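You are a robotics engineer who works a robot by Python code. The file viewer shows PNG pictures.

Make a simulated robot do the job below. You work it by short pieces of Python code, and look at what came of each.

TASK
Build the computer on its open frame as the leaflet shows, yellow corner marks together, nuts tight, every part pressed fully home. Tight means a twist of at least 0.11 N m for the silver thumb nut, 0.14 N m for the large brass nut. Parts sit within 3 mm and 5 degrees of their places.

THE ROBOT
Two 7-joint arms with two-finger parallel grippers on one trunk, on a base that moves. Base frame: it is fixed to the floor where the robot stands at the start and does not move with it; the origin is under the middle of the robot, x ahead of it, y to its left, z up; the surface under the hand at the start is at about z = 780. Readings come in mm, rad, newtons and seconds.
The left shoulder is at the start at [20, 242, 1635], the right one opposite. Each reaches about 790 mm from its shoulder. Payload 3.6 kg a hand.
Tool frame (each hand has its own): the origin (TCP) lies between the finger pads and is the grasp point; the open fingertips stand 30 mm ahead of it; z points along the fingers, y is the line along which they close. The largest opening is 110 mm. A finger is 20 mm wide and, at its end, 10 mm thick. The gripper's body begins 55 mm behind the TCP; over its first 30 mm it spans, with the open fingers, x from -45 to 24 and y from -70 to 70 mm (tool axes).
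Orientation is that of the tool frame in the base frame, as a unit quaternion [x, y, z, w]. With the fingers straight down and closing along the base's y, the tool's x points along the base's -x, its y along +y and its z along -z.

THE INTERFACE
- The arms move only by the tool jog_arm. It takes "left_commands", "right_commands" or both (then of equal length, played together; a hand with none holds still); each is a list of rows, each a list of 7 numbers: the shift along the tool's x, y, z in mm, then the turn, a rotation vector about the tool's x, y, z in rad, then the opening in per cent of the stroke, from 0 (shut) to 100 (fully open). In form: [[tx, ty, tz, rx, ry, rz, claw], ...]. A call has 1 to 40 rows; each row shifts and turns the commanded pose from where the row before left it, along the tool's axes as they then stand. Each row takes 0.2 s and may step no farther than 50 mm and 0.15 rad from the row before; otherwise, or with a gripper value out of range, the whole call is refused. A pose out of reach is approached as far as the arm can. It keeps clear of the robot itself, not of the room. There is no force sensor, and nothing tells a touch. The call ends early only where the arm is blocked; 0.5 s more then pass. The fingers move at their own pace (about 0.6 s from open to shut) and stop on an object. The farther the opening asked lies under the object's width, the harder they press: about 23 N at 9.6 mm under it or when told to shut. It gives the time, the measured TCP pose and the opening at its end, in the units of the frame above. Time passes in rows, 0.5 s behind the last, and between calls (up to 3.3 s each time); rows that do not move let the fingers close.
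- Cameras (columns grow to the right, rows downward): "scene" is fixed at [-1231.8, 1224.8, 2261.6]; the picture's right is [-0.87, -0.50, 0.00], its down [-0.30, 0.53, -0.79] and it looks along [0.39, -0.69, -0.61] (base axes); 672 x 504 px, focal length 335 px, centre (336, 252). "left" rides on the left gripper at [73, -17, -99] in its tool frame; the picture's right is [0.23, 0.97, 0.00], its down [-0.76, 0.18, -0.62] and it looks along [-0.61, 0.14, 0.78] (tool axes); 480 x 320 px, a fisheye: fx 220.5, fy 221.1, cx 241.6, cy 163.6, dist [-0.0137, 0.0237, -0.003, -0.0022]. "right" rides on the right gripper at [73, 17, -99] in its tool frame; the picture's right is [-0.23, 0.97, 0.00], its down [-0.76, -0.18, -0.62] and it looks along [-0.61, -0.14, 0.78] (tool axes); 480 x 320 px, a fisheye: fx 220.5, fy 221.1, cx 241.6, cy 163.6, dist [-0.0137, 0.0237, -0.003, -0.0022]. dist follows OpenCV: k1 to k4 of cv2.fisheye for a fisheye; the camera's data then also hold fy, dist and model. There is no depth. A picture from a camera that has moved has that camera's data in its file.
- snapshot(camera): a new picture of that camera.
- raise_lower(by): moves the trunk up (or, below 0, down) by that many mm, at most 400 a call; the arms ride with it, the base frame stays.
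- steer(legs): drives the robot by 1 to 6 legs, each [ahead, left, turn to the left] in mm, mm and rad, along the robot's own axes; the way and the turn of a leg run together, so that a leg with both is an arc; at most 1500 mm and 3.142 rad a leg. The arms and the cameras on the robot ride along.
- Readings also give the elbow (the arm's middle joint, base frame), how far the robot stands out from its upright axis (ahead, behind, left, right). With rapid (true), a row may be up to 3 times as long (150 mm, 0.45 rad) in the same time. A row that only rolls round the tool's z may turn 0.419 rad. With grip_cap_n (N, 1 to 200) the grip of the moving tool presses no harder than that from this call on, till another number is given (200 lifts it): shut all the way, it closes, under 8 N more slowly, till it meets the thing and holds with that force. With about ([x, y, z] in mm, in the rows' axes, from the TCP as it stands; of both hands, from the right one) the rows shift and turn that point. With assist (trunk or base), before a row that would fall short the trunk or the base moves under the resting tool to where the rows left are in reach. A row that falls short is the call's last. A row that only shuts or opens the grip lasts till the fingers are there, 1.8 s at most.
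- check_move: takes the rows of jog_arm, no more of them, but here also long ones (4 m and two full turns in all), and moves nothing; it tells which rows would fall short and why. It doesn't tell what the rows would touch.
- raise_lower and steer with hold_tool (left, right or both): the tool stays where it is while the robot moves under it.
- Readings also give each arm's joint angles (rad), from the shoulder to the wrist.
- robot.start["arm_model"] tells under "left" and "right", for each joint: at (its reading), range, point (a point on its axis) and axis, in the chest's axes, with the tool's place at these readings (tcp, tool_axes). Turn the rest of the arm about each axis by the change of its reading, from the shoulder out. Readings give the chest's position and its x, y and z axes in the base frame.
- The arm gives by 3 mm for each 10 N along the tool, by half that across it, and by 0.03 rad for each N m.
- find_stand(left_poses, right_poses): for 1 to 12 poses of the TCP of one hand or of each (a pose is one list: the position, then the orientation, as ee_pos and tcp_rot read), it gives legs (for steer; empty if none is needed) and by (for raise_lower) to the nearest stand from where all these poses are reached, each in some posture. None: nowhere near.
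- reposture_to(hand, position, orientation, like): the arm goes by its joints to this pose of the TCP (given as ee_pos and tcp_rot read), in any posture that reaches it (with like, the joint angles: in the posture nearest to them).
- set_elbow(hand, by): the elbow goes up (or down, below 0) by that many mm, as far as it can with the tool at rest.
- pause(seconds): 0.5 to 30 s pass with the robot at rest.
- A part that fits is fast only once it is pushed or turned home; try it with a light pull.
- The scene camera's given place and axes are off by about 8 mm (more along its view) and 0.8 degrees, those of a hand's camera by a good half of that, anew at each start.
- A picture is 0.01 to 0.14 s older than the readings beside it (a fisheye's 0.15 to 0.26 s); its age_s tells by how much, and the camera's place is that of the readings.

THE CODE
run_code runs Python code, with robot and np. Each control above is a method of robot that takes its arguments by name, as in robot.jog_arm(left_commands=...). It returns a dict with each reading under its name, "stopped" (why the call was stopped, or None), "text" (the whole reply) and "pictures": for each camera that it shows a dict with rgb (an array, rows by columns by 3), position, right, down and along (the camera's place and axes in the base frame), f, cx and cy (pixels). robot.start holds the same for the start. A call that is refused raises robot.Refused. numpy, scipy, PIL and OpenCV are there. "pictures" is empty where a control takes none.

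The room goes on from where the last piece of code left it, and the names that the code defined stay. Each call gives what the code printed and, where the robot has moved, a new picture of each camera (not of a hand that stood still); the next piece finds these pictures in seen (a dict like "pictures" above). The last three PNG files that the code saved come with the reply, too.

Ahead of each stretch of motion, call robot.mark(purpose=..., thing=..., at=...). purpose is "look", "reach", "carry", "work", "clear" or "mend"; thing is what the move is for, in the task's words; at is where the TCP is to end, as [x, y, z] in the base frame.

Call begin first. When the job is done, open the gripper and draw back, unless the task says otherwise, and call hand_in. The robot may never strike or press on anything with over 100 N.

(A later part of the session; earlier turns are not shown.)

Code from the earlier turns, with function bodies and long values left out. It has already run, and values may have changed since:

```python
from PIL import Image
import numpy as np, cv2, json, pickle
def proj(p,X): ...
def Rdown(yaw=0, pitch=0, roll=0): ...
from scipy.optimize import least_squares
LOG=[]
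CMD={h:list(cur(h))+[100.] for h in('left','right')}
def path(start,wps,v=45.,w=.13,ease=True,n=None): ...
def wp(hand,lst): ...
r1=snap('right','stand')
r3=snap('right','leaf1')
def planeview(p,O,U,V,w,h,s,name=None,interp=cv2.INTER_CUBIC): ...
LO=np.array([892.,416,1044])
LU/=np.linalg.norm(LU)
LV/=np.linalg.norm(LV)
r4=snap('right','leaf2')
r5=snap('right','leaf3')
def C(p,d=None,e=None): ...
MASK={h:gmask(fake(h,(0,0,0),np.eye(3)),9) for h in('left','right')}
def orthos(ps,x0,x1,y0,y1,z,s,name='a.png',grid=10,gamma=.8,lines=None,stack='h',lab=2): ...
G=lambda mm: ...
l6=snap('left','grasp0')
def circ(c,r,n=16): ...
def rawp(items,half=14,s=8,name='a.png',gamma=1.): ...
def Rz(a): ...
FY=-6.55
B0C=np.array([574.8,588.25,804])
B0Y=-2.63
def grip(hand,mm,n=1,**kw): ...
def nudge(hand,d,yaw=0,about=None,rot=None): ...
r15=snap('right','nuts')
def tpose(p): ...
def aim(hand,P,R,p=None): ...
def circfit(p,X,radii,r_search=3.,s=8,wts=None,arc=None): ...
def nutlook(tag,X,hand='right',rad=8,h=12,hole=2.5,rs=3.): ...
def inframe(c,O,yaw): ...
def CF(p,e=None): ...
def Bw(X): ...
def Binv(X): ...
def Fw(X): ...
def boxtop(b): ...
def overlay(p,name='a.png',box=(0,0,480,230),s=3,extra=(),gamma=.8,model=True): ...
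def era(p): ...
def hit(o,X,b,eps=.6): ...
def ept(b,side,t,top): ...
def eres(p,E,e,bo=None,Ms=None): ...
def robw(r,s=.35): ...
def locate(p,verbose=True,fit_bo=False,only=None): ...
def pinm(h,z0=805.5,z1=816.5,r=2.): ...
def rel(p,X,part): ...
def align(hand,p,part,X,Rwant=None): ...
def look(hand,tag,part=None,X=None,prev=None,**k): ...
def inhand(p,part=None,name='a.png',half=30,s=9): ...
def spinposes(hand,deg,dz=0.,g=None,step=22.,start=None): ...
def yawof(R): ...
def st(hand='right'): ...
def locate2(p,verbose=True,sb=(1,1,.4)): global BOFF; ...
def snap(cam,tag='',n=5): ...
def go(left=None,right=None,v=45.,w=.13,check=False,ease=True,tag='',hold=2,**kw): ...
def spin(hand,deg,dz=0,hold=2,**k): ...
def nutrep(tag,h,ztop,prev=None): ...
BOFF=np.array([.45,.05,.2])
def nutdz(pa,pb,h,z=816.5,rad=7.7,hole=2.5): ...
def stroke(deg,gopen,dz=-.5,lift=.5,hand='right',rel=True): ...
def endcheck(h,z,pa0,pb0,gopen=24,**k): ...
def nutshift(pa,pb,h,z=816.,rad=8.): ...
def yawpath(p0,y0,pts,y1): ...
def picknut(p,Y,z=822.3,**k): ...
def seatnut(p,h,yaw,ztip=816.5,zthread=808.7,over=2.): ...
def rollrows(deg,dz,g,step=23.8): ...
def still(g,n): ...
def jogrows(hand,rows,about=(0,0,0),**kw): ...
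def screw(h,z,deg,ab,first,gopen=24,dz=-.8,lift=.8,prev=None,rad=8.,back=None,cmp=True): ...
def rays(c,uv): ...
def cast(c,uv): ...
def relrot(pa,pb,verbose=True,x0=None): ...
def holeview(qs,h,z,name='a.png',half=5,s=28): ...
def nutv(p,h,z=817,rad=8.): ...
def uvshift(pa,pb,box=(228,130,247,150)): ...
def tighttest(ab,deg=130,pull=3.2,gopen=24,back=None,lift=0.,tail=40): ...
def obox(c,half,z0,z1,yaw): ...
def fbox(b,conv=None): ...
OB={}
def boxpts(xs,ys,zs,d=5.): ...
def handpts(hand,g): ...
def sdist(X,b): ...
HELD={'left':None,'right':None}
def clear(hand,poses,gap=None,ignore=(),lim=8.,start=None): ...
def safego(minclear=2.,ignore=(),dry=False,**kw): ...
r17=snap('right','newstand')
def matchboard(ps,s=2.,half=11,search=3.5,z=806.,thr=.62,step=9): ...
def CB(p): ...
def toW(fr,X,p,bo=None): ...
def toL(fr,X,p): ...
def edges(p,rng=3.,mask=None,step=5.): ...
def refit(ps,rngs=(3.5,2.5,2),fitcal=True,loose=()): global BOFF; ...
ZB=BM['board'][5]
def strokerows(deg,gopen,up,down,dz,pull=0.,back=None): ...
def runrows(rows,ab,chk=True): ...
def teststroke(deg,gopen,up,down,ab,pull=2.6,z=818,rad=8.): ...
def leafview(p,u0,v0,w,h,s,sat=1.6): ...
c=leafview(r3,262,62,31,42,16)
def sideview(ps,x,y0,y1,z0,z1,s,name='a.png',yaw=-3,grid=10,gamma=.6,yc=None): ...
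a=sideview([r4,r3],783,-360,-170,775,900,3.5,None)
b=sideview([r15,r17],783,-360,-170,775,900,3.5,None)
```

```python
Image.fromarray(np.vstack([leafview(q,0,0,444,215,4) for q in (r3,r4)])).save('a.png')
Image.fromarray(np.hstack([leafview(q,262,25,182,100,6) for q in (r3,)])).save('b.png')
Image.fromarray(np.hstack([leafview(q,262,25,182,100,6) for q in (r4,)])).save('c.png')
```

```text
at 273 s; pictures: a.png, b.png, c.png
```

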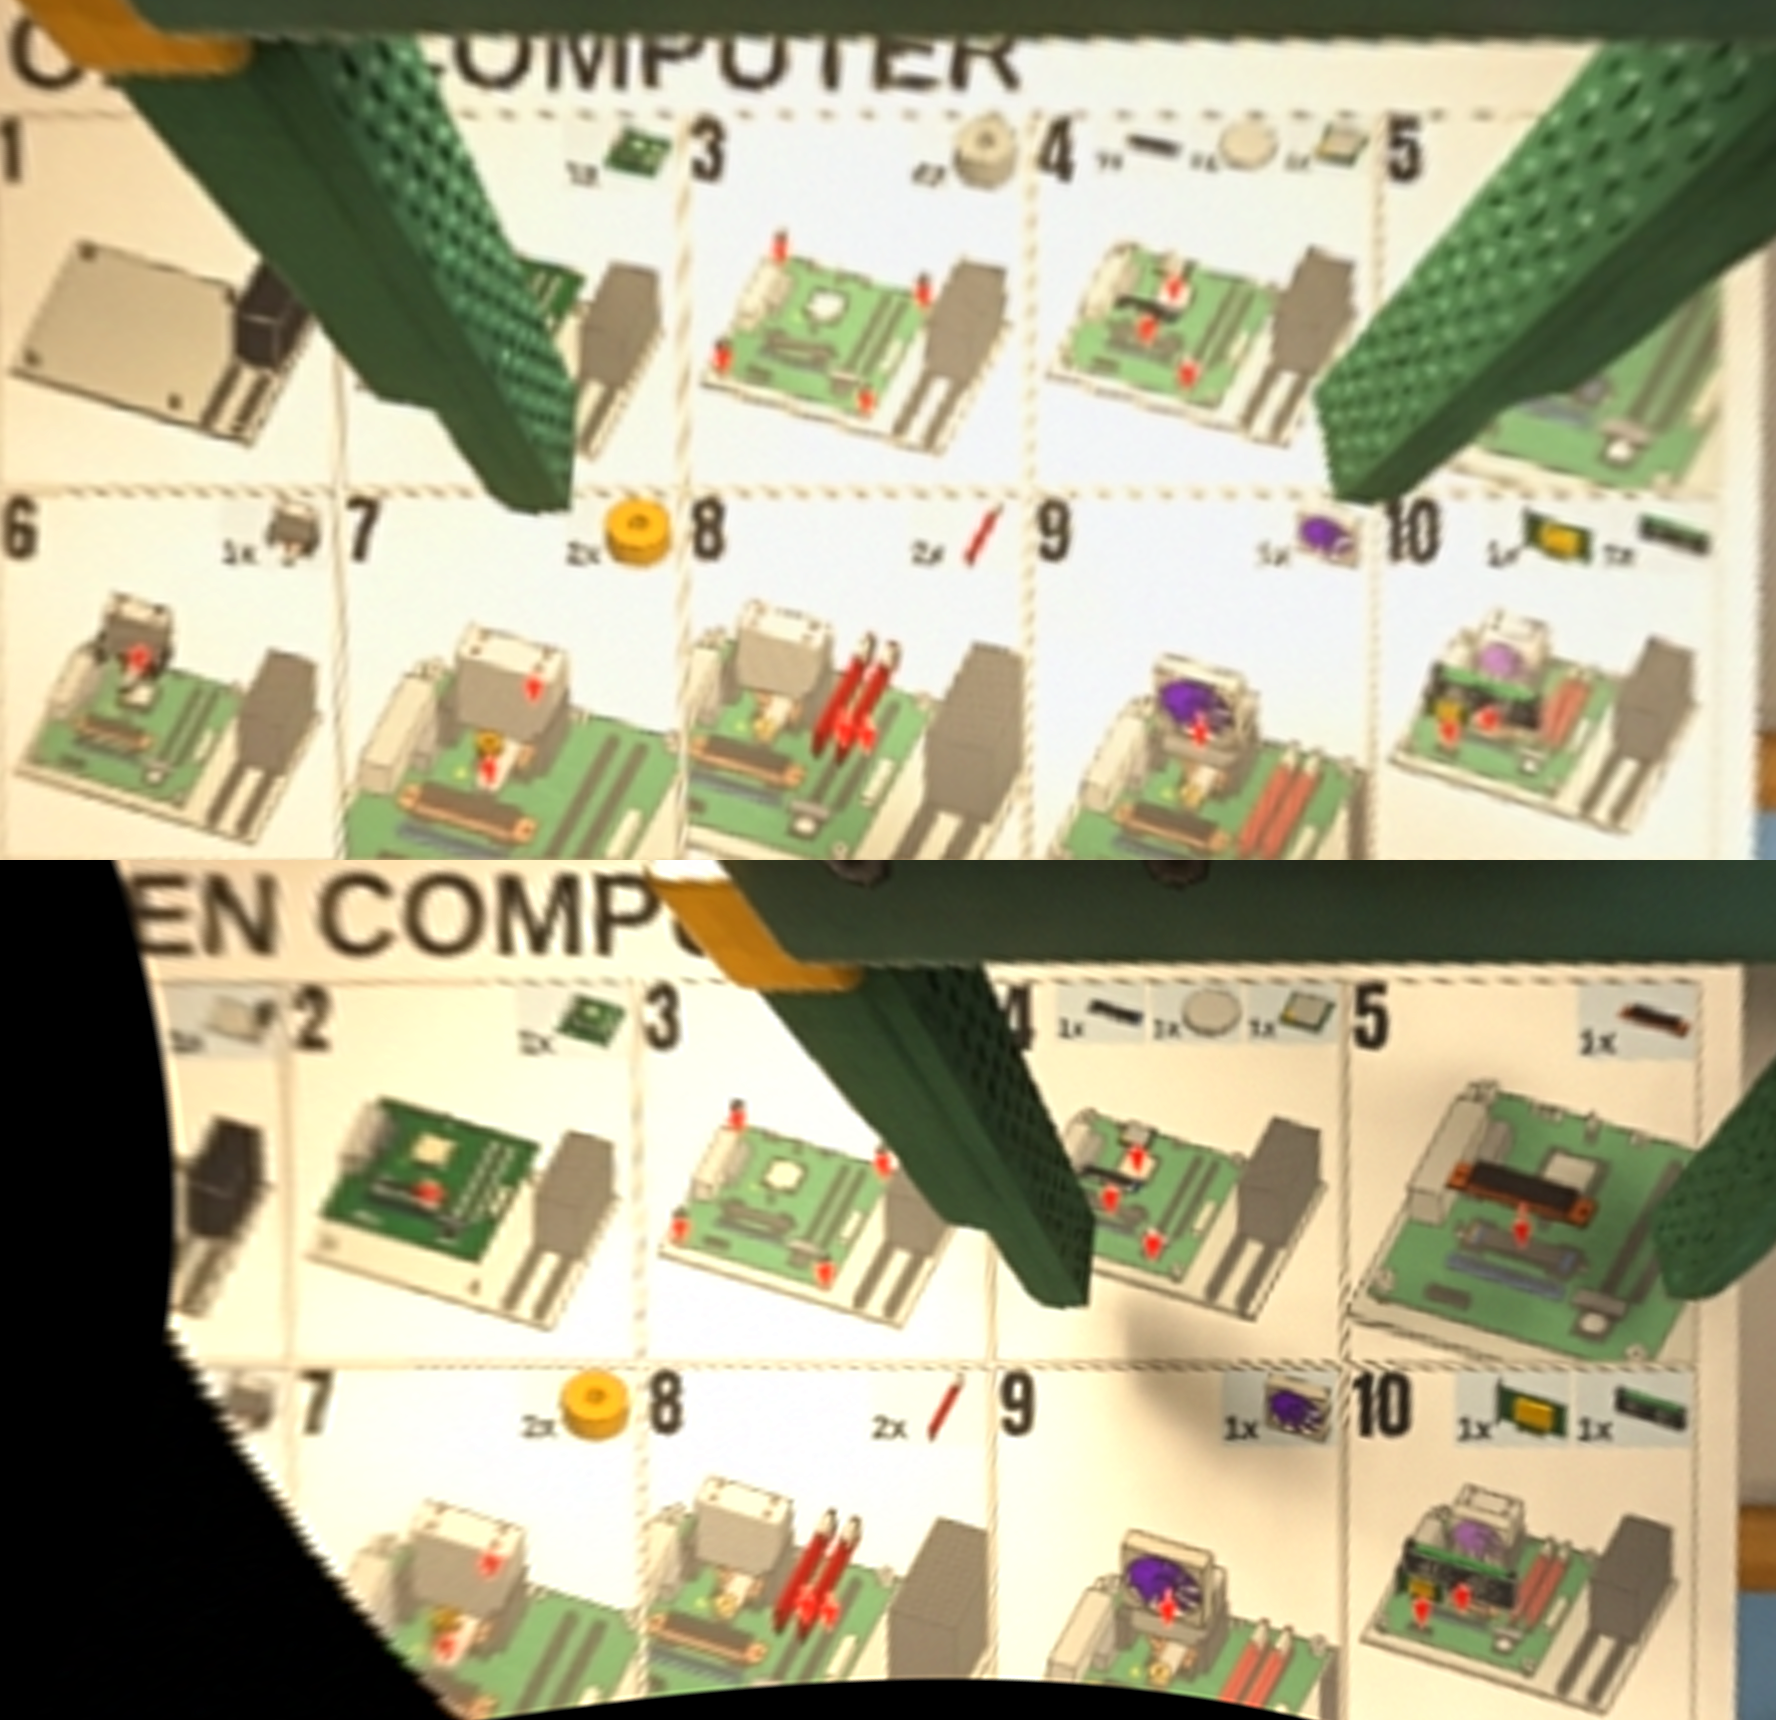

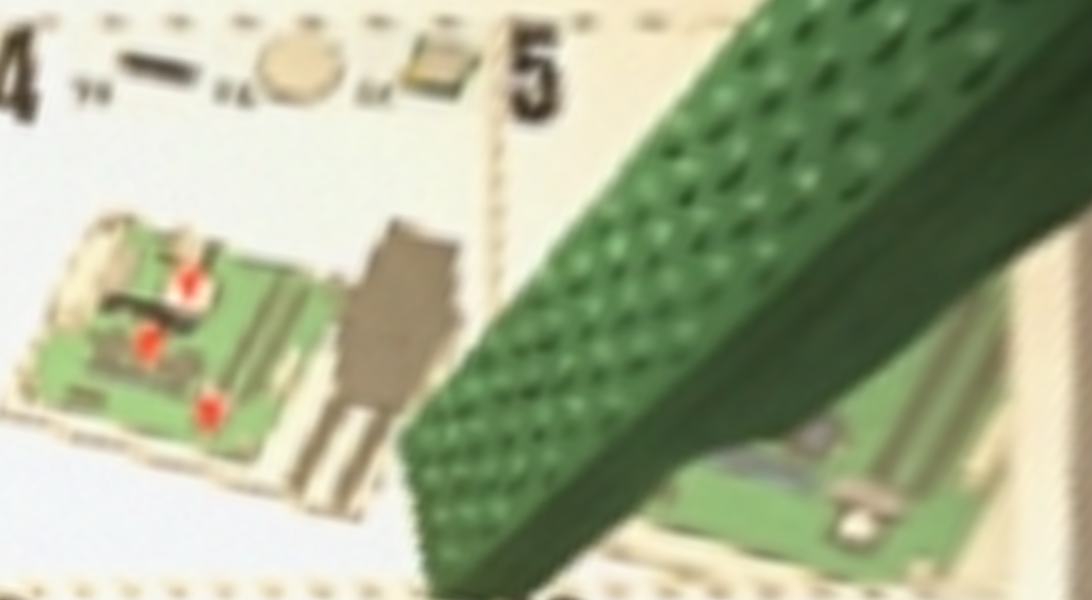

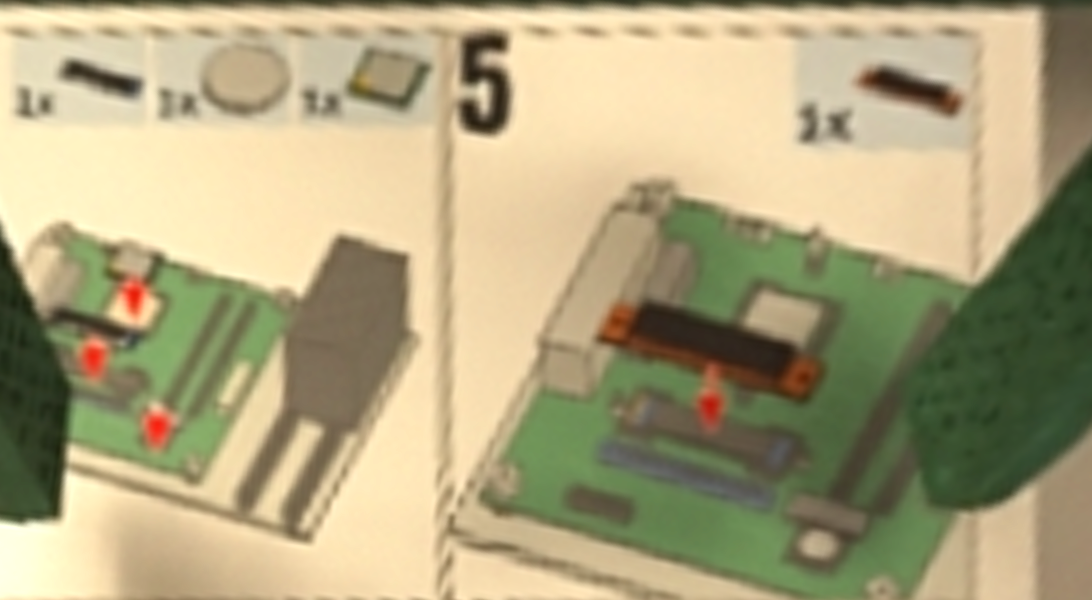

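```python
P,R,g=CMD['right']; print(P,yawof(R),g); st()
u=np.array([np.cos(np.radians(-65)),np.sin(np.radians(-65)),0]); Gs=np.array([722.25,-217.25,0])+11*u
w1=[(P,R,G(21)),(P+[0,0,45],R,G(21)),(P+[0,-35,90],R,G(28))]
w2=[((695,40,945),Rdown(-63),G(38)),((720,-190,935),Rdown(-65),G(38)),((*Gs[:2],895),Rdown(-65)),((*Gs[:2],856),)]
clear('right',path(CMD['right'],wp('right',w1+w2)),ignore=('fixnut3',))
go(right=w1+w2,check=True)
```

```text
[684.121 384.029 843.825] -60.02789613588127 0.0
right [684.7 382.4 844.3] yaw -60.4 c-m [-0.6  1.6 -0.5] [ 0.27 -0.13  0.39] gap 14.2 q7 2.836 bow -0.1534 None
right clearance <8: {('finger', 'board'): (6.9, 0), ('finger', 'io'): (2.7, 0)} of 20 rows
right hand would fall short: row 3, 4, 5, 6, 7, 8, 9, 10, 11, 12, 13, 14, 15, 16, 17 (row 3: joint 2, 7 at its end (1 is at the shoulder); short by 5.0 mm and 0.0 rad; another posture of the arm reaches the last pose; with assist the robot looks for a place from which the rows are in reach)
at 273 s; pictures: scene
```

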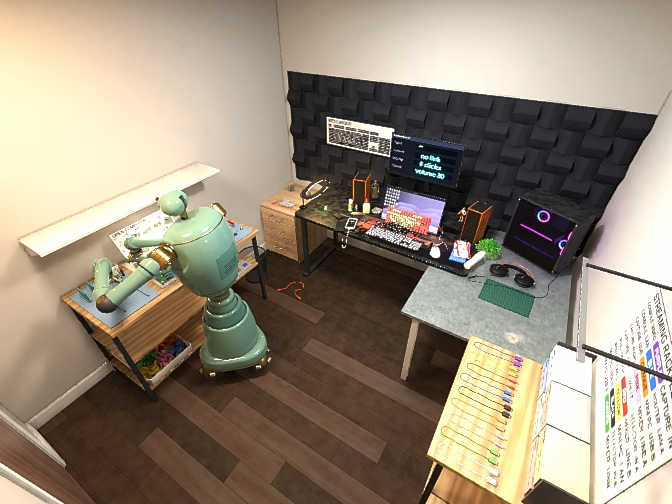

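```python
w1=[(P,R,G(21)),(P+[0,0,40],Rdown(-52),G(21)),(P+[0,-35,88],Rdown(-45),G(28))]
w2=[((695,40,945),Rdown(-53),G(38)),((720,-190,935),Rdown(-63),G(38)),((*Gs[:2],895),Rdown(-65)),((*Gs[:2],856),)]
if safego(right=w1+w2,ignore=('fixnut3',),dry=True) is False: pass
```

```text
right clearance <8: {('finger', 'board'): (6.9, 0), ('finger', 'io'): (2.7, 0)} of 21 rows
every row is in reach
at 273 s; pictures: scene
```

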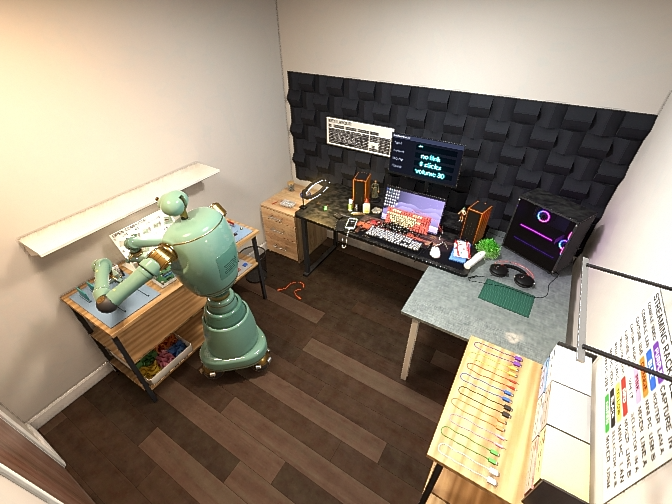

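```python
robot.mark(purpose='clear',thing='silver thumb nut',at=[float(x) for x in P+[0,0,40]])
go(right=w1[:2],hold=0,ease=False,v=25)
robot.mark(purpose='reach',thing='SSD',at=[float(Gs[0]),float(Gs[1]),818.])
go(right=w1[2:]+w2); st()
p_s=snap('right','ssd hover')
orthos([p_s,LOG[91]],670,790,-330,-150,790,5,name='a.png',grid=10)
```

```text
right [ 726.9 -228.8  855.6] yaw -64.8 c-m [-0.   1.6  0.4] [ 0.19 -0.12 -0.16] gap 38.2 q7 1.803 bow -0.1532 None
at 279 s; pictures: scene, right, a.png
```

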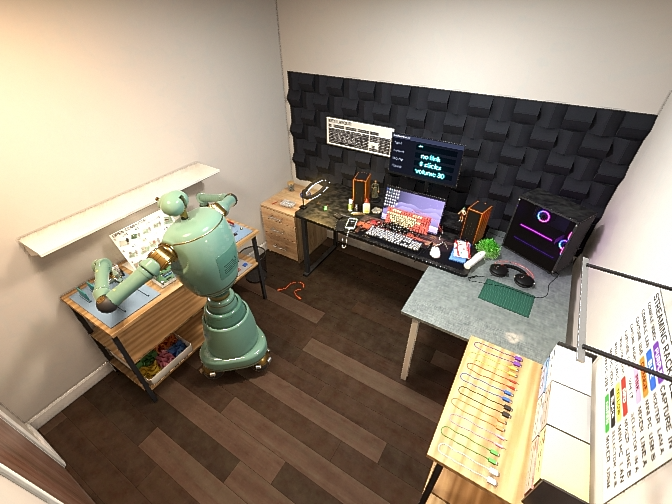

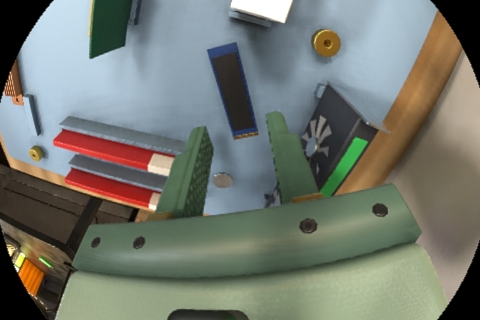

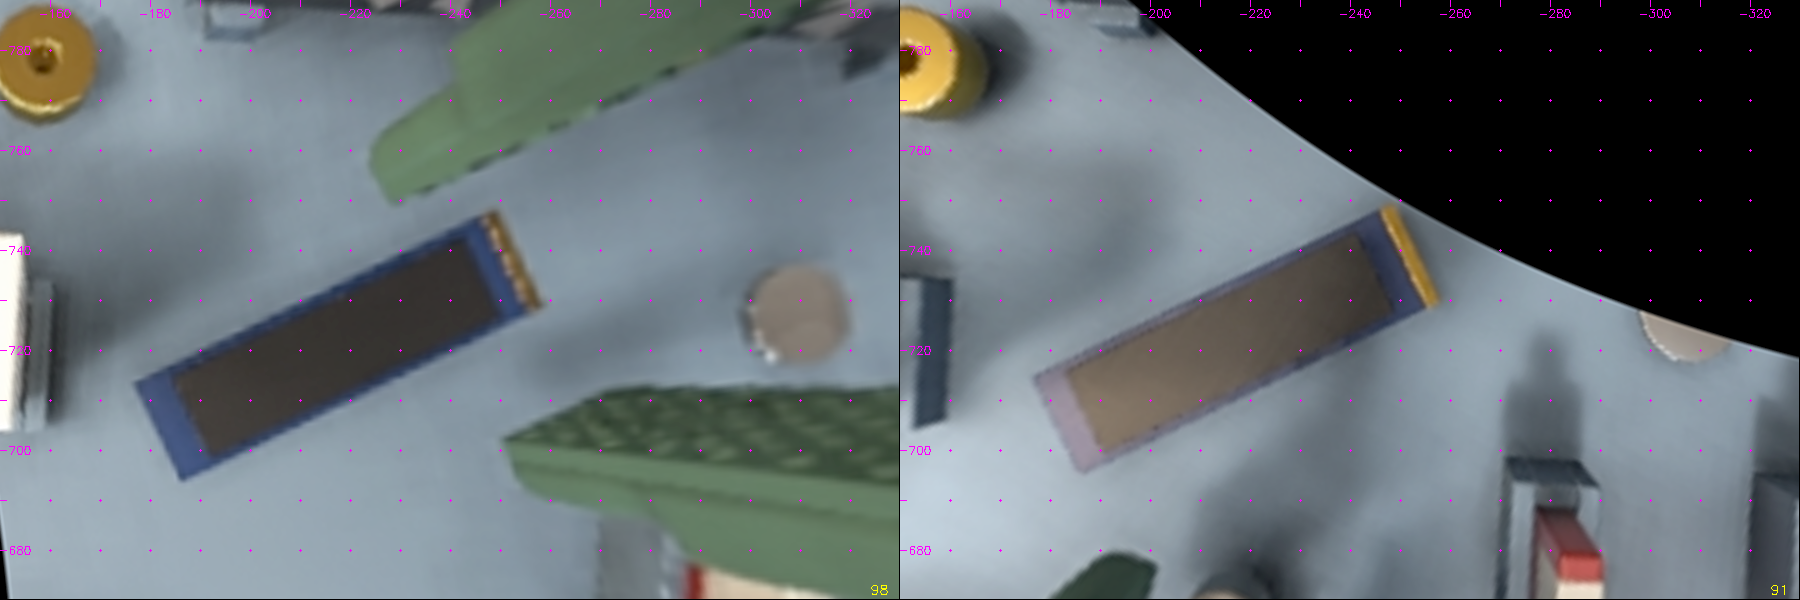

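```python
from scipy.ndimage import map_coordinates
def rectpts(c,yaw,L,W,z=None):
    R=Rz(yaw); c=np.array([c[0],c[1],c[2] if z is None else z],float)
    return np.array([c+R@[a*L/2,b*W/2,0] for a,b in((1,1),(1,-1),(-1,-1),(-1,1),(1,1))])
def edgeoff(c,img,A,B,nrm,rng=2.5,n=None,sg=0):
    """offsets (mm along nrm) of the strongest edge near segment AB"""
    n=n or max(3,int(np.linalg.norm(B-A)/2.5)); t=np.linspace(0,1,n); d=np.arange(-rng-.5,rng+.51,.1); out=[]
    tv=(B-A)/np.linalg.norm(B-A)
    for k in t:
        X=A+(B-A)*k; pr=0
        for s_ in(-.8,0,.8):
            uv=proj(c,X+tv*s_+d[:,None]*nrm); pr=pr+np.stack([map_coordinates(img[...,j],[uv[:,1],uv[:,0]],order=3,prefilter=False) for j in range(3)],1)
        gq=(pr[10:]-pr[:-10]); g=np.linalg.norm(gq,axis=1)
        if sg: g=g*(np.sign(gq.sum(1))==sg)
        i=np.argmax(g); out.append((X,d[5:-5][i],g[i]))
    return out
def rectfit(p,c,yaw,L,W,sides=None,rng=2.5,cam=None,free=True,verbose=True):
    """sides: {'+x':[(t0,t1),..],...} along-edge intervals in part coordinates"""
    cm=cam or C(p); img=p['rgb'].astype(float)**.8; c=np.array(c,float)
    sides=sides or {'+x':[(-W/2+2,W/2-2)],'-x':[(-W/2+2,W/2-2)],'+y':[(-L/2+2,L/2-2)],'-y':[(-L/2+2,L/2-2)]}
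    L0,W0=L,W
    for it,rg in enumerate((rng,rng*.7,1.2)):
        R=Rz(yaw); rows=[];rhs=[]
        for s_,iv in sides.items():
            sg=1 if s_[0]=='+' else -1
            for t0,t1 in iv:
                if s_[1]=='x': A,B,nl=np.array([sg*L/2,t0,0]),np.array([sg*L/2,t1,0]),np.array([sg,0,0.])
                else: A,B,nl=np.array([t0,sg*W/2,0]),np.array([t1,sg*W/2,0]),np.array([0,sg,0.])
                for X,d,g in edgeoff(cm,img,c+R@A,c+R@B,R@nl,rg):
                    x=(X-c)@R; rows.append([nl[0],nl[1],x[0]*nl[1]-x[1]*nl[0],.5*abs(nl[0]),.5*abs(nl[1])]); rhs.append(d)
        A=np.array(rows); b=np.array(rhs); wl=.3 if free else 30
        f=lambda x:np.r_[A@x-b,wl*(L+x[3]-L0),wl*(W+x[4]-W0),.01*x[:3]]
        s=least_squares(f,np.zeros(5),loss='soft_l1',f_scale=.2); x=s.x
        c=c+R@[x[0],x[1],0]; yaw+=np.degrees(x[2]); L+=x[3]; W+=x[4]
    if verbose: print('rect',p['id'],c.round(2),'yaw %.2f L %.2f W %.2f'%(yaw,L,W),'med',np.median(np.abs(A@x-b)).round(2),'n',len(b))
    return c,yaw,L,W
for z in (789.3,790,791): c,yw,L_,W_=rectfit(p_s,(721,-217.6,z),-64.5,80,22)
c,yw,L_,W_=rectfit(p_s,(721,-217.6,789.5),-64.5,80,22)
rawp([[(p_s,c,[rectpts(c,yw,L_,W_)]),(p_s,c,[])]],half=55,s=7)
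print(tpose(p_s)[0],yawof(tpose(p_s)[1]))
```

```text
rect 98 [ 721.02 -218.03  789.3 ] yaw -64.15 L 81.01 W 22.07 med 0.02 n 74
rect 98 [ 720.99 -217.77  790.  ] yaw -64.15 L 80.67 W 21.97 med 0.02 n 74
rect 98 [ 720.95 -217.39  791.  ] yaw -64.17 L 80.20 W 21.84 med 0.01 n 74
rect 98 [ 721.02 -217.96  789.5 ] yaw -64.16 L 80.92 W 22.04 med 0.01 n 74
[ 727.284 -229.598  856.044] -64.8496118895904
at 279 s; pictures: a.png
```

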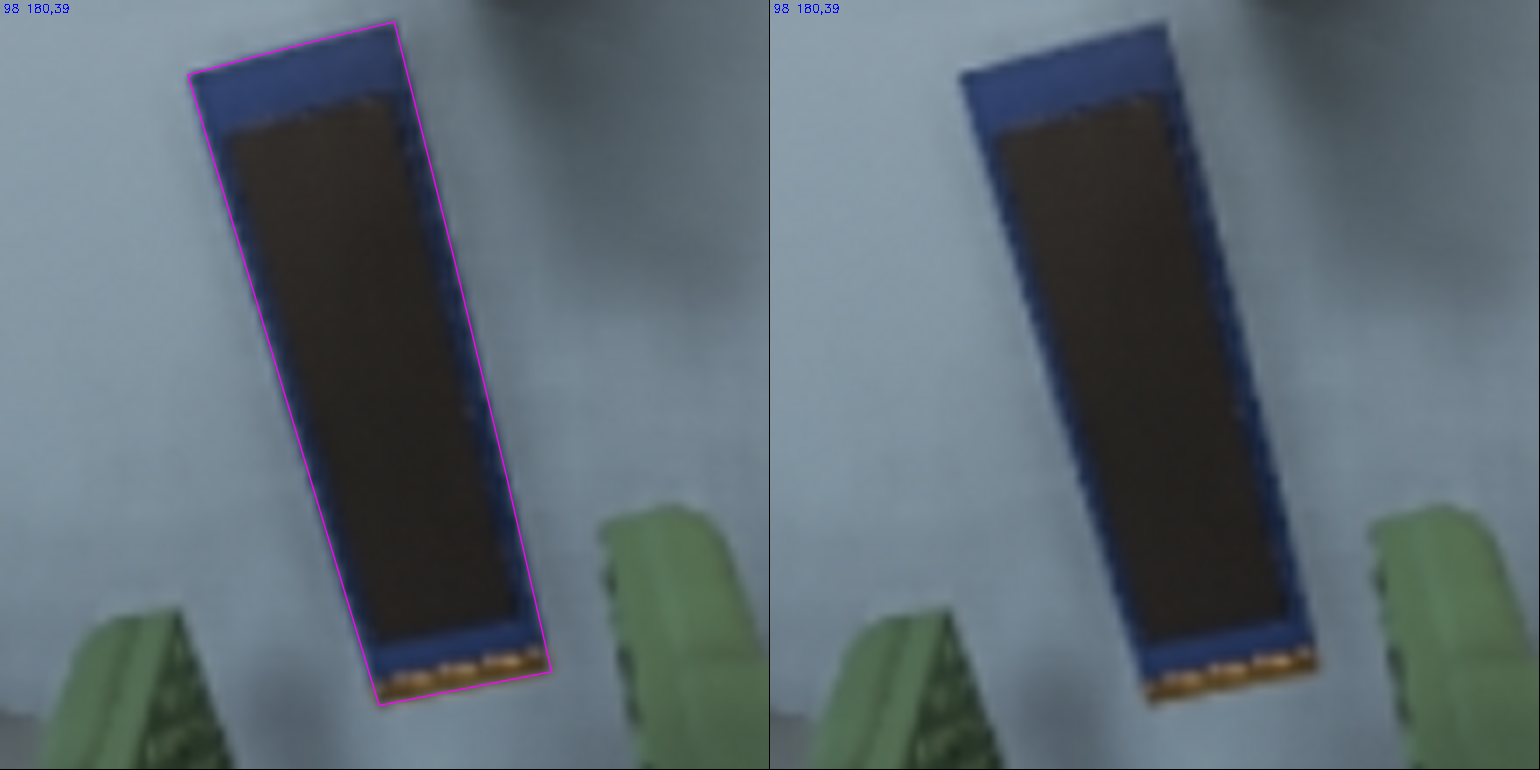

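```python
SS=(np.array([721.0,-217.8,789.5]),-64.16); u=Rz(SS[1])[:,0]; Gs=SS[0]+11*u
a=aim('right',(*Gs[:2],817.3),Rdown(SS[1]),p_s)
go(right=[(a[0]+[0,0,8],a[1],G(32))],v=20,ease=False,hold=0); st()
go(right=[(a[0],)],v=4,ease=False); st()
p=snap('right','ssd low'); print(tpose(p)[0])
c,yw,L_,W_=rectfit(p,SS[0],SS[1],81,22,sides={'+x':[(-8,8)],'-x':[(-9,9)],'+y':[(-38,-5)],'-y':[(-38,-5)]})
P,R=tpose(p); print((c-P)@R)
rawp([[(p,c,[rectpts(c,yw,L_,W_)]),(p,c,[])]],half=70,s=6)
```

```text
right [ 726.4 -226.6  825.8] yaw -64.3 c-m [-1.   1.3 -0.5] [ 0.25 -0.01  0.02] gap 32.4 q7 1.751 bow -0.1534 None
right [ 726.9 -227.   817.5] yaw -64.4 c-m [-1.5  1.7 -0.2] [ 0.25 -0.01  0.11] gap 31.9 q7 1.735 bow -0.1534 None
[ 726.929 -227.326  818.097]
rect 99 [ 721.02 -218.56  789.5 ] yaw -64.19 L 80.56 W 22.06 med 0.01 n 39
[10.52  -1.589 28.574]
at 281 s; pictures: scene, right, a.png
```

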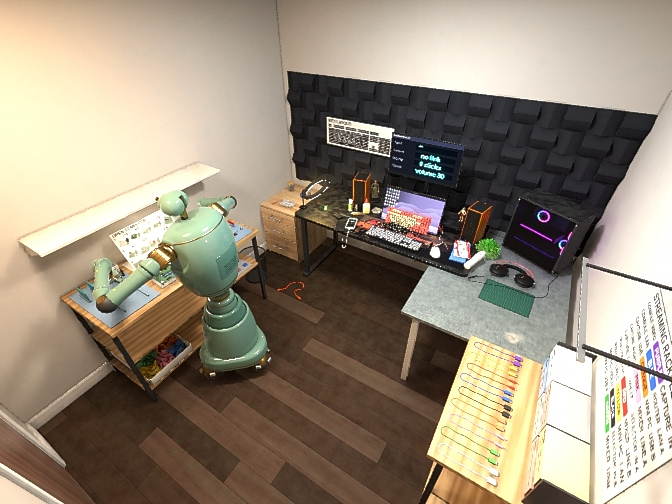

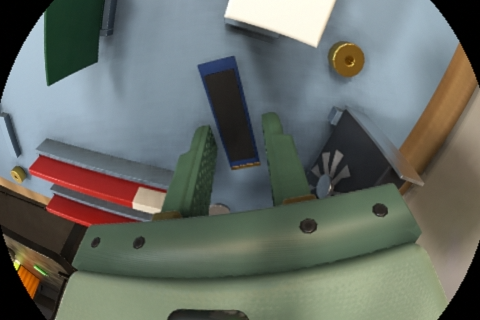

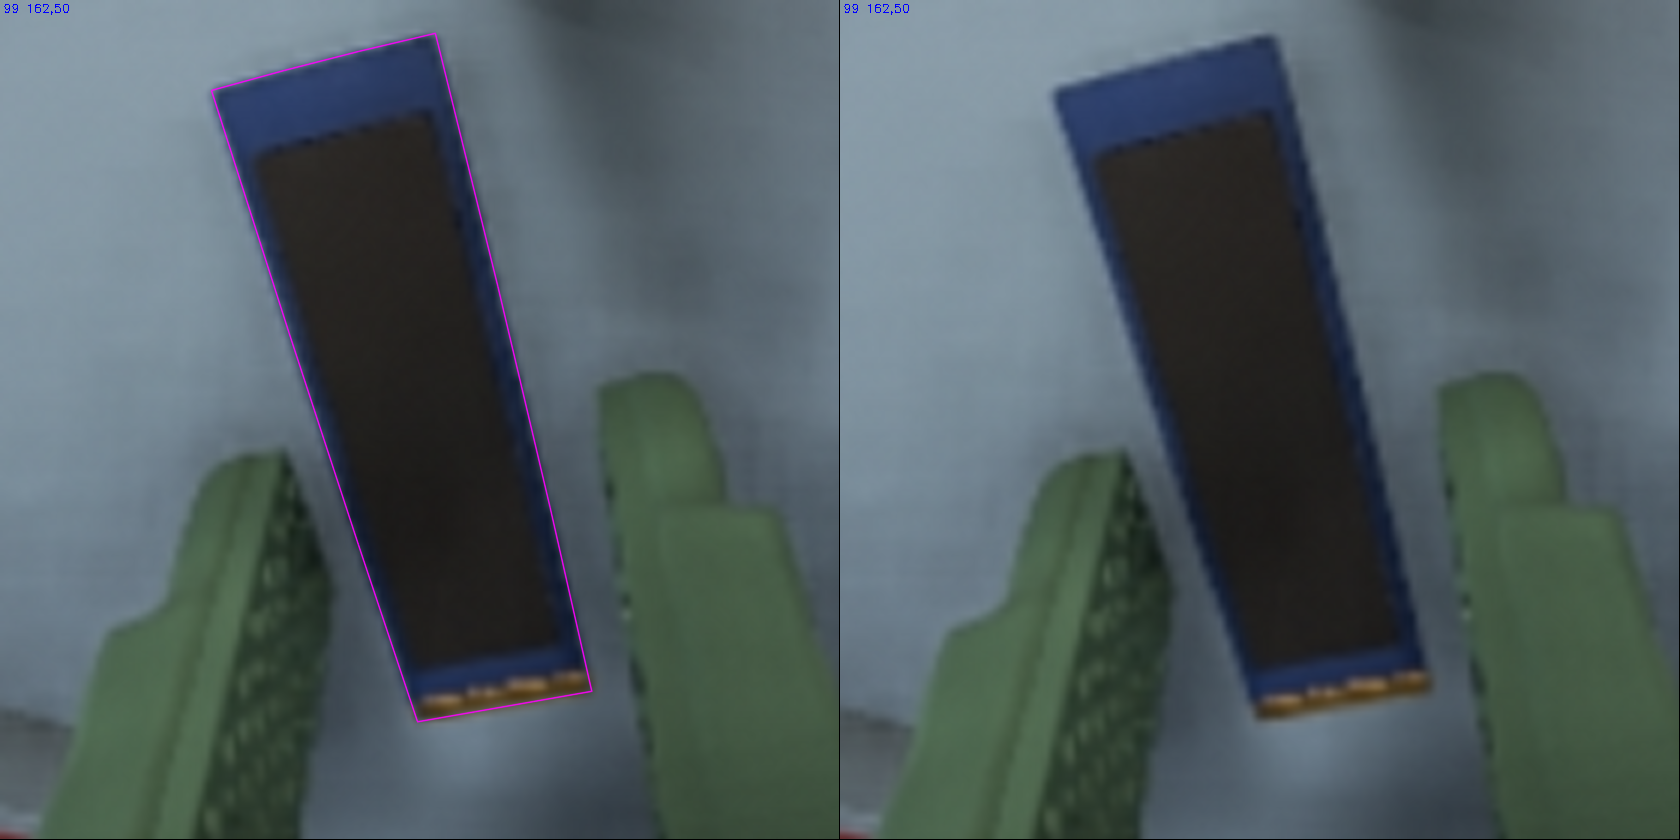

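```python
go(right=[nudge('right',R[:,1]*-1.6+[0,0,-1.3])],v=4,ease=False,hold=0)
grip('right',0,n=3); st()
p=snap('right','ssd grip'); P,R=tpose(p); print(P)
SID={'+x':[(-7,7)],'-x':[(-9,9)],'+y':[(-38,-5)],'-y':[(-38,-5)]}
c,yw,L_,W_=rectfit(p,SS[0],SS[1],80.6,22,sides=SID); print((c-P)@R,yw-yawof(R))
rawp([[(p,c,[rectpts(c,yw,L_,W_)]),(p,c,[])]],half=70,s=6); p_sg=p
```

```text
right [ 724.3 -227.8  817.7] yaw -64.4 c-m [-0.3  1.8 -1.7] [ 0.19 -0.11  0.11] gap 21.0 q7 1.733 bow -0.153 None
[ 724.43  -228.153  817.904]
rect 100 [ 719.84 -218.6   789.5 ] yaw -64.56 L 80.73 W 22.07 med 0.01 n 38
[10.613 -0.032 28.399] -0.08125757329507621
at 282 s; pictures: scene, right, a.png
```

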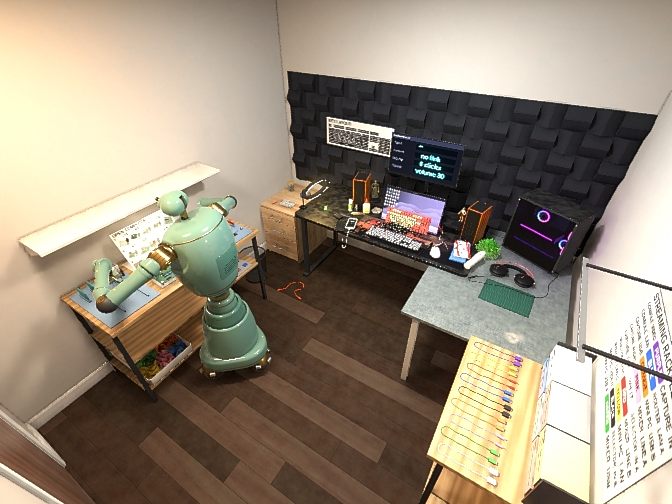

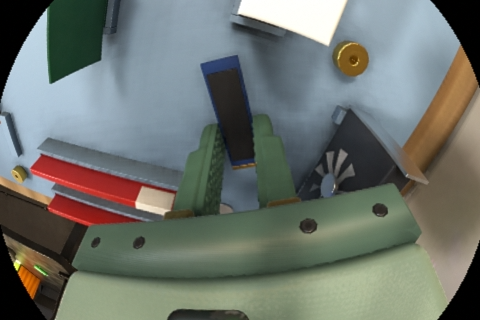

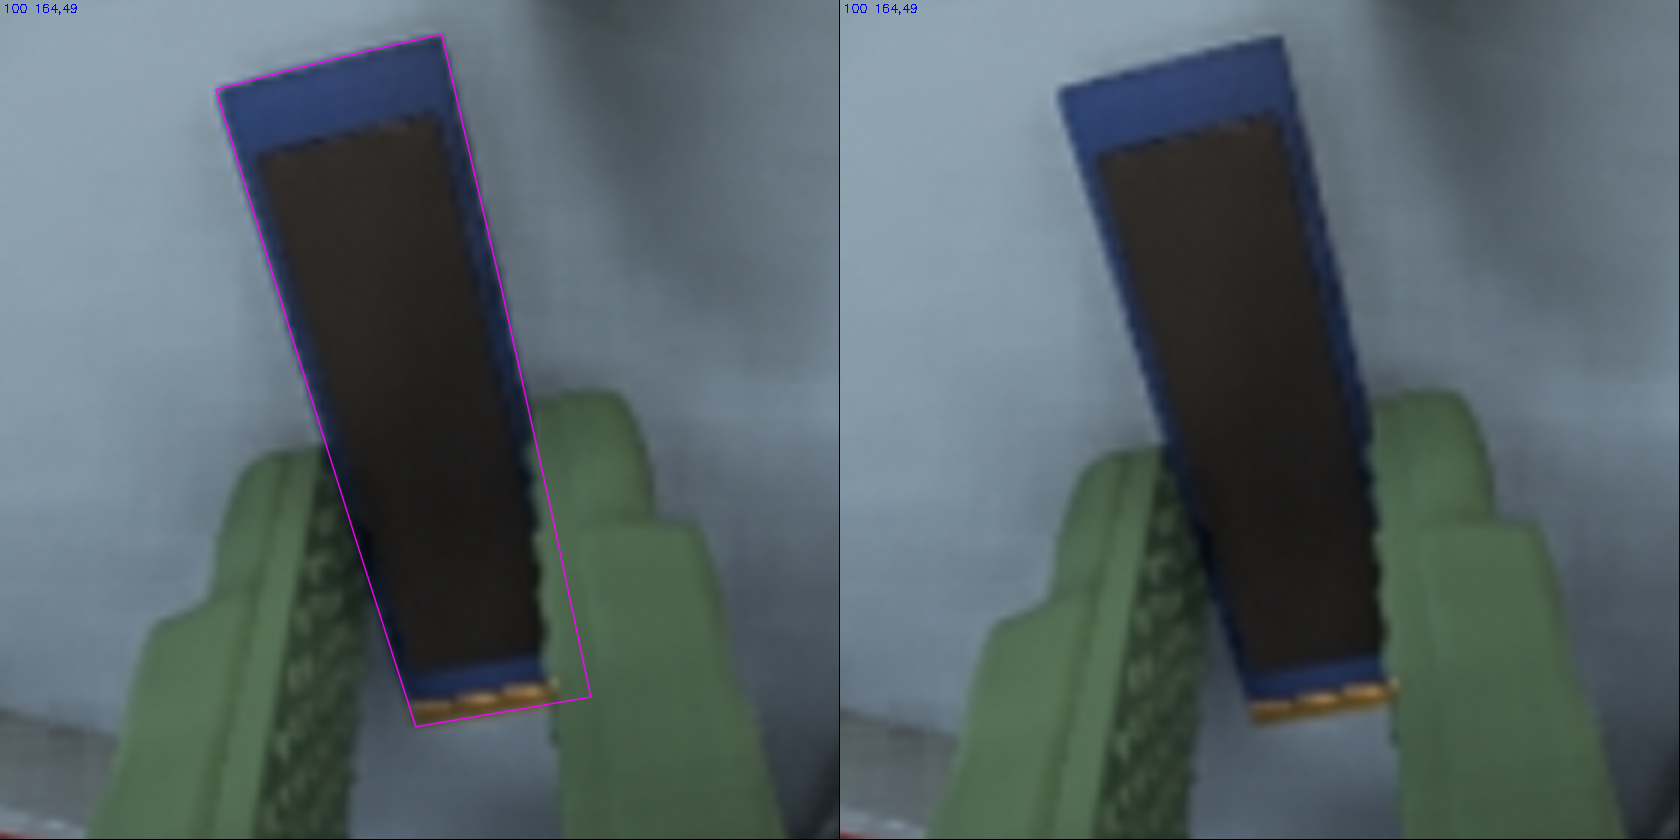

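```python
SSDT=(c-P)@R
pts=Bw(np.array([[-29.5,-20,812],[-29.5,60,812],[-42,20,812],[-17,20,812]]))
good=[]
for q in LOG:
    if q['cam']=='right' and 'e' in q and q['id']>=26:
        cq=C(q); uv=proj(cq,pts); d=np.linalg.norm(cq['position']-pts.mean(0))
        ok=[(5<u_<475 and 5<v_<315 and not MASK['right'][int(v_),int(u_)]) for u_,v_ in uv]
        if sum(ok)>=3: good.append((q['id'],int(d),sum(ok),Binv(cq['position']).round()))
for g_ in good: print(g_)
```

```text
(26, 316, 4, array([   1., -159., 1071.]))
(27, 316, 4, array([   2., -160., 1071.]))
(38, 179, 3, array([-146.,  -38.,  935.]))
(44, 190, 4, array([ -30., -123.,  937.]))
(50, 191, 4, array([ -30., -123.,  939.]))
(76, 158, 4, array([-128.,   31.,  936.]))
(80, 172, 3, array([-134.,  -34.,  938.]))
(83, 527, 4, array([  79., -483.,  930.]))
(85, 245, 4, array([152., -46., 965.]))
(97, 223, 4, array([ 74., 169., 942.]))
at 282 s; pictures: none, as the robot has not moved
```

```python
A=orthos([CB(LOG[i]) for i in (76,80)],-52,-6,-38,78,812.5,7,name=None,grid=5,gamma=.6)
B=orthos([CB(LOG[i]) for i in (44,85)],-52,-6,-38,78,812.5,7,name=None,grid=5,gamma=.6)
D=orthos([CB(LOG[i]) for i in (97,38)],-52,-6,-38,78,812.5,7,name=None,grid=5,gamma=.6)
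Image.fromarray(np.vstack([A,B,D])).save('a.png')
```

```text
at 282 s; pictures: a.png
```

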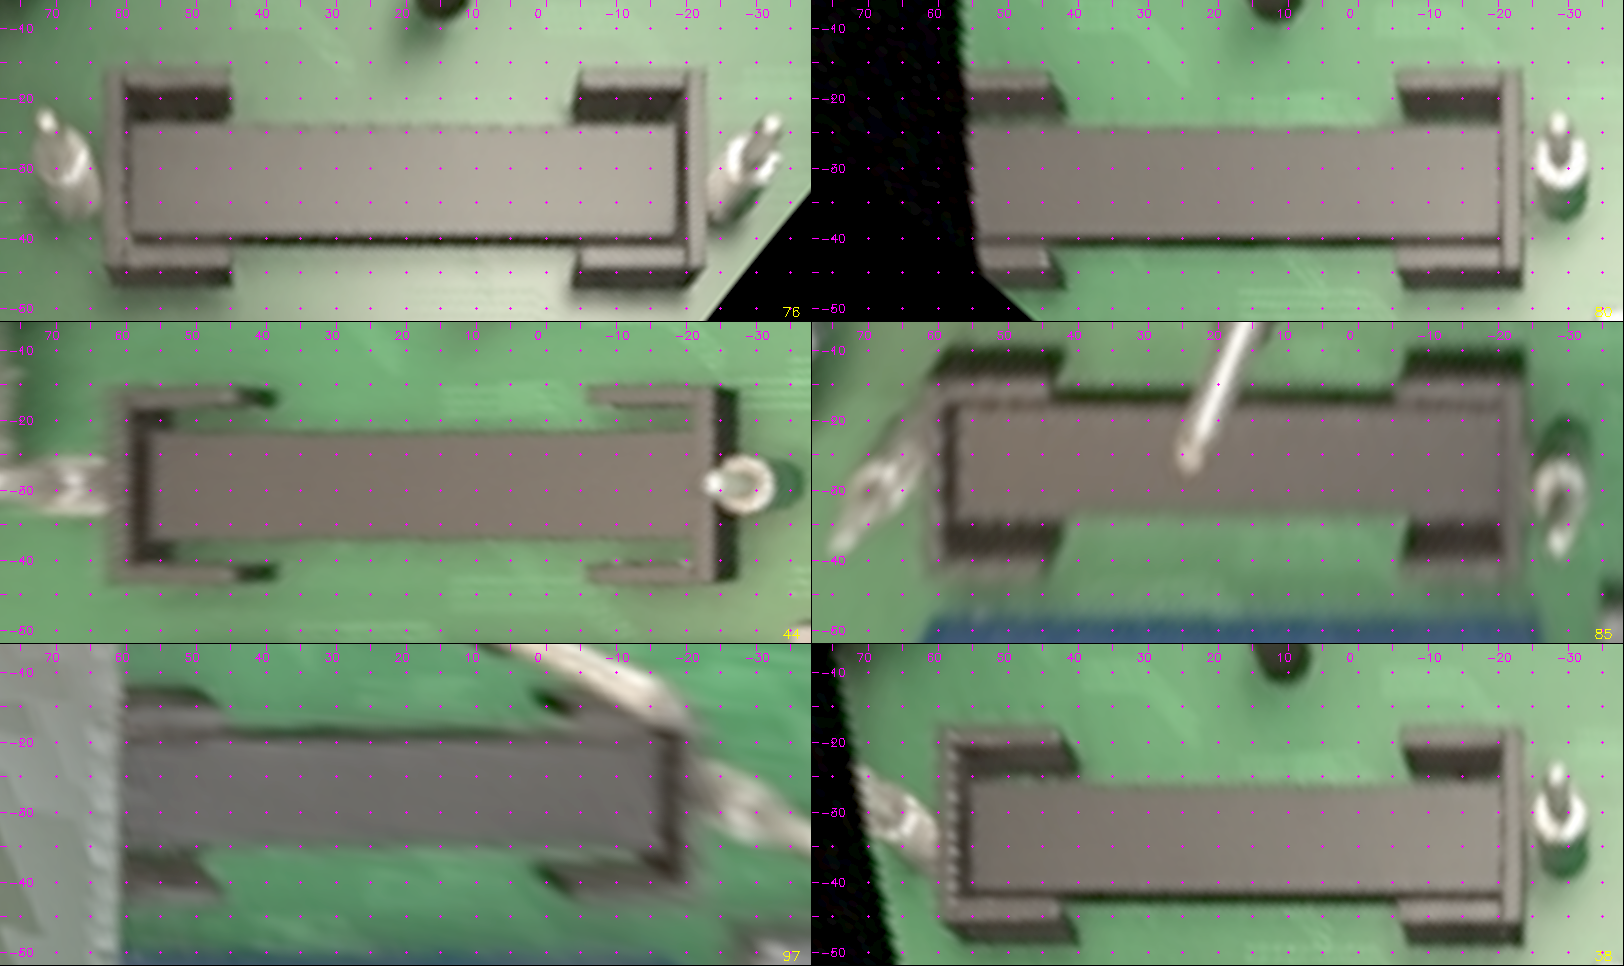

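```python
YB=FY+BOFF[2]; print(YB)
HELD['right']=boxpts((SSDT[0]-40,SSDT[0]+40),(-11,11),(26,30.3))
OB.pop('ssd',None)
Yw=90+YB; Rt=Rdown(Yw); Xs=Bw(np.array([-29.5,20,0.])); T=Xs-Rt@SSDT; T[2]=0; print(T)
P0_=CMD['right'][0]
w=[(P0_+[0,0,45],)]+yawpath(P0_+[0,0,45],-64.3,[(705,-205,930),(610,120,945),(*(T[:2]+[2,-10]),915)],Yw)+[((*T[:2],866),Rt)]
robot.mark(purpose='carry',thing='SSD',at=[float(T[0]),float(T[1]),840.])
safego(right=w,ignore=('table',)); st()
p=snap('right','ssd over'); P,R=tpose(p)
c,yw,L_,W_=rectfit(p,P+R@SSDT,yawof(R),80.6,22,sides=SID); print((c-P)@R,yw-yawof(R))
overlay(p,extra=[rectpts(c,yw,L_,W_)])
```

```text
-6.445134576673336
[548.318 328.988   0.   ]
right clearance <8: {('finger', 'stud_a'): (5.8, 24)} of 25 rows
every row is in reach
right [550.2 328.4 866.6] yaw 83.5 c-m [-1.9  0.6 -0.6] [-0.01 -0.16  0.04] gap 21.0 q7 1.086 bow -0.1526 None
rect 101 [548.03 318.47 838.05] yaw 83.18 L 80.28 W 21.64 med 0.15 n 38
[10.367  0.169 28.399] -0.3221501208392539
at 288 s; pictures: scene, right, a.png
```

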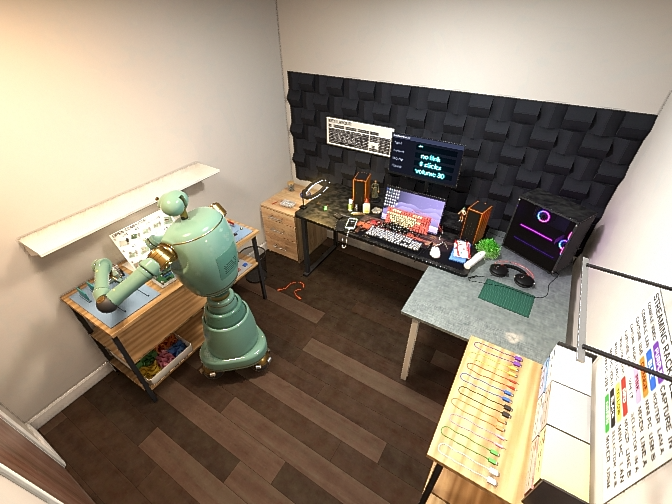

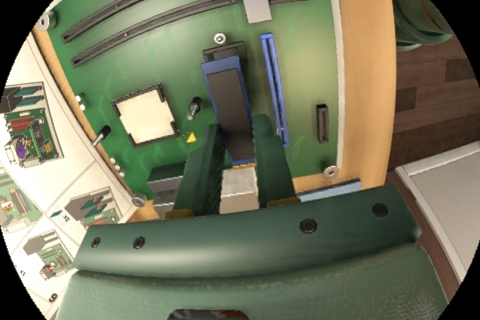

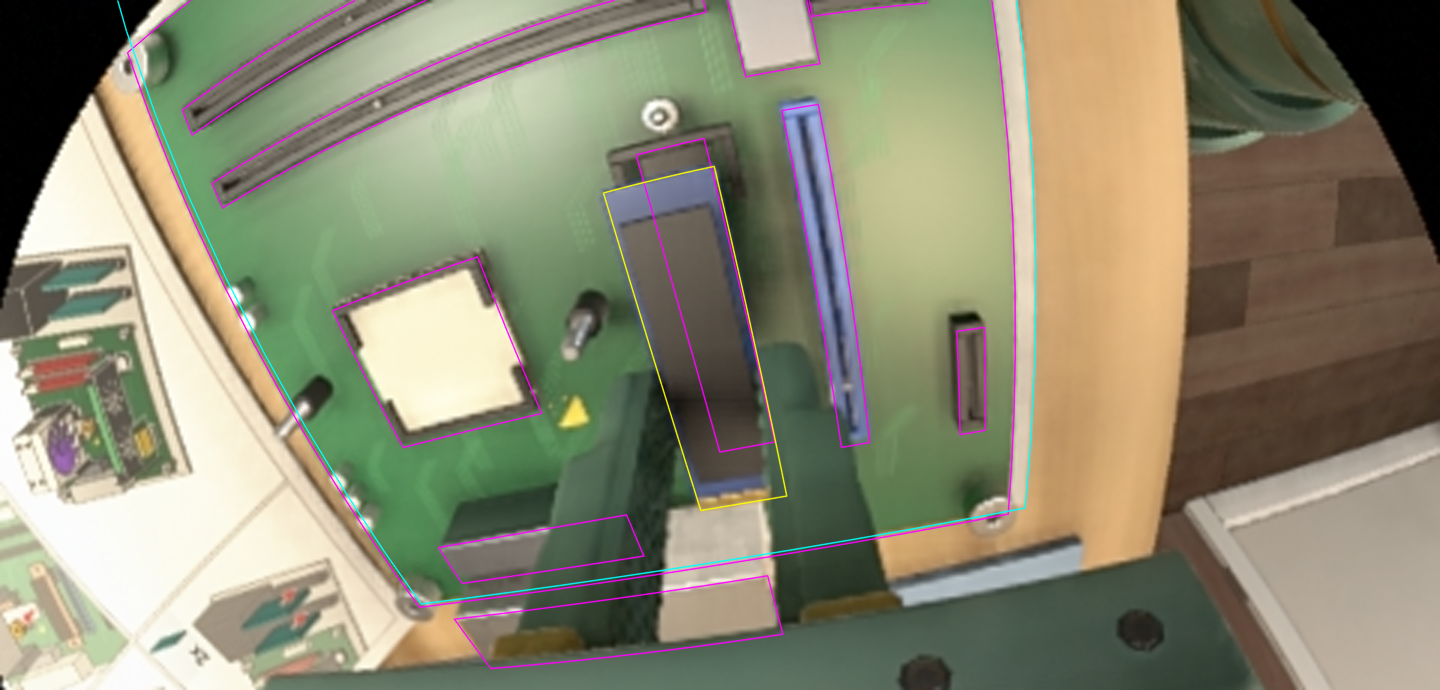

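```python
def heldmask(p,ptsT,dil=3):
    P,R=tpose(p); uv=proj(C(p),np.array(ptsT)@R.T+P); m=np.zeros((320,480),np.uint8)
    cv2.fillConvexPoly(m,cv2.convexHull(np.round(uv).astype(np.int32)),1); return cv2.dilate(m,np.ones((2*dil+1,2*dil+1),np.uint8))>0
p['mask']=heldmask(p,HELD['right']); locate(p); P,R=tpose(p); print(P,yawof(R))
POCK=[Bw(rectpts((-29.5,20,812.5),0,28,86)),Bw(rectpts((-29.5,20,812.5),0,23,81)),Bw(circ(np.array([-29.5,-29,814.5]),3.7))]
rawp([[(p,Bw(np.array([-29.5,-20,812])),POCK),(p,Bw(np.array([-29.5,-20,812])),[])]],half=36,s=10)
print(Binv(P+R@SSDT))
orthos([CB(p)],-70,10,-45,10,812.5,10,name='b.png',grid=5,gamma=.6); p_so=p
```

```text
loc 101 n 246 med 0.14 e [0.41 0.8  0.18] [0.05 0.15 0.  ] sd [0.12 0.12 0.11]
[549.863 329.608 866.614] 83.50619333369788
[-28.198  20.743 838.233]
at 288 s; pictures: a.png, b.png
```

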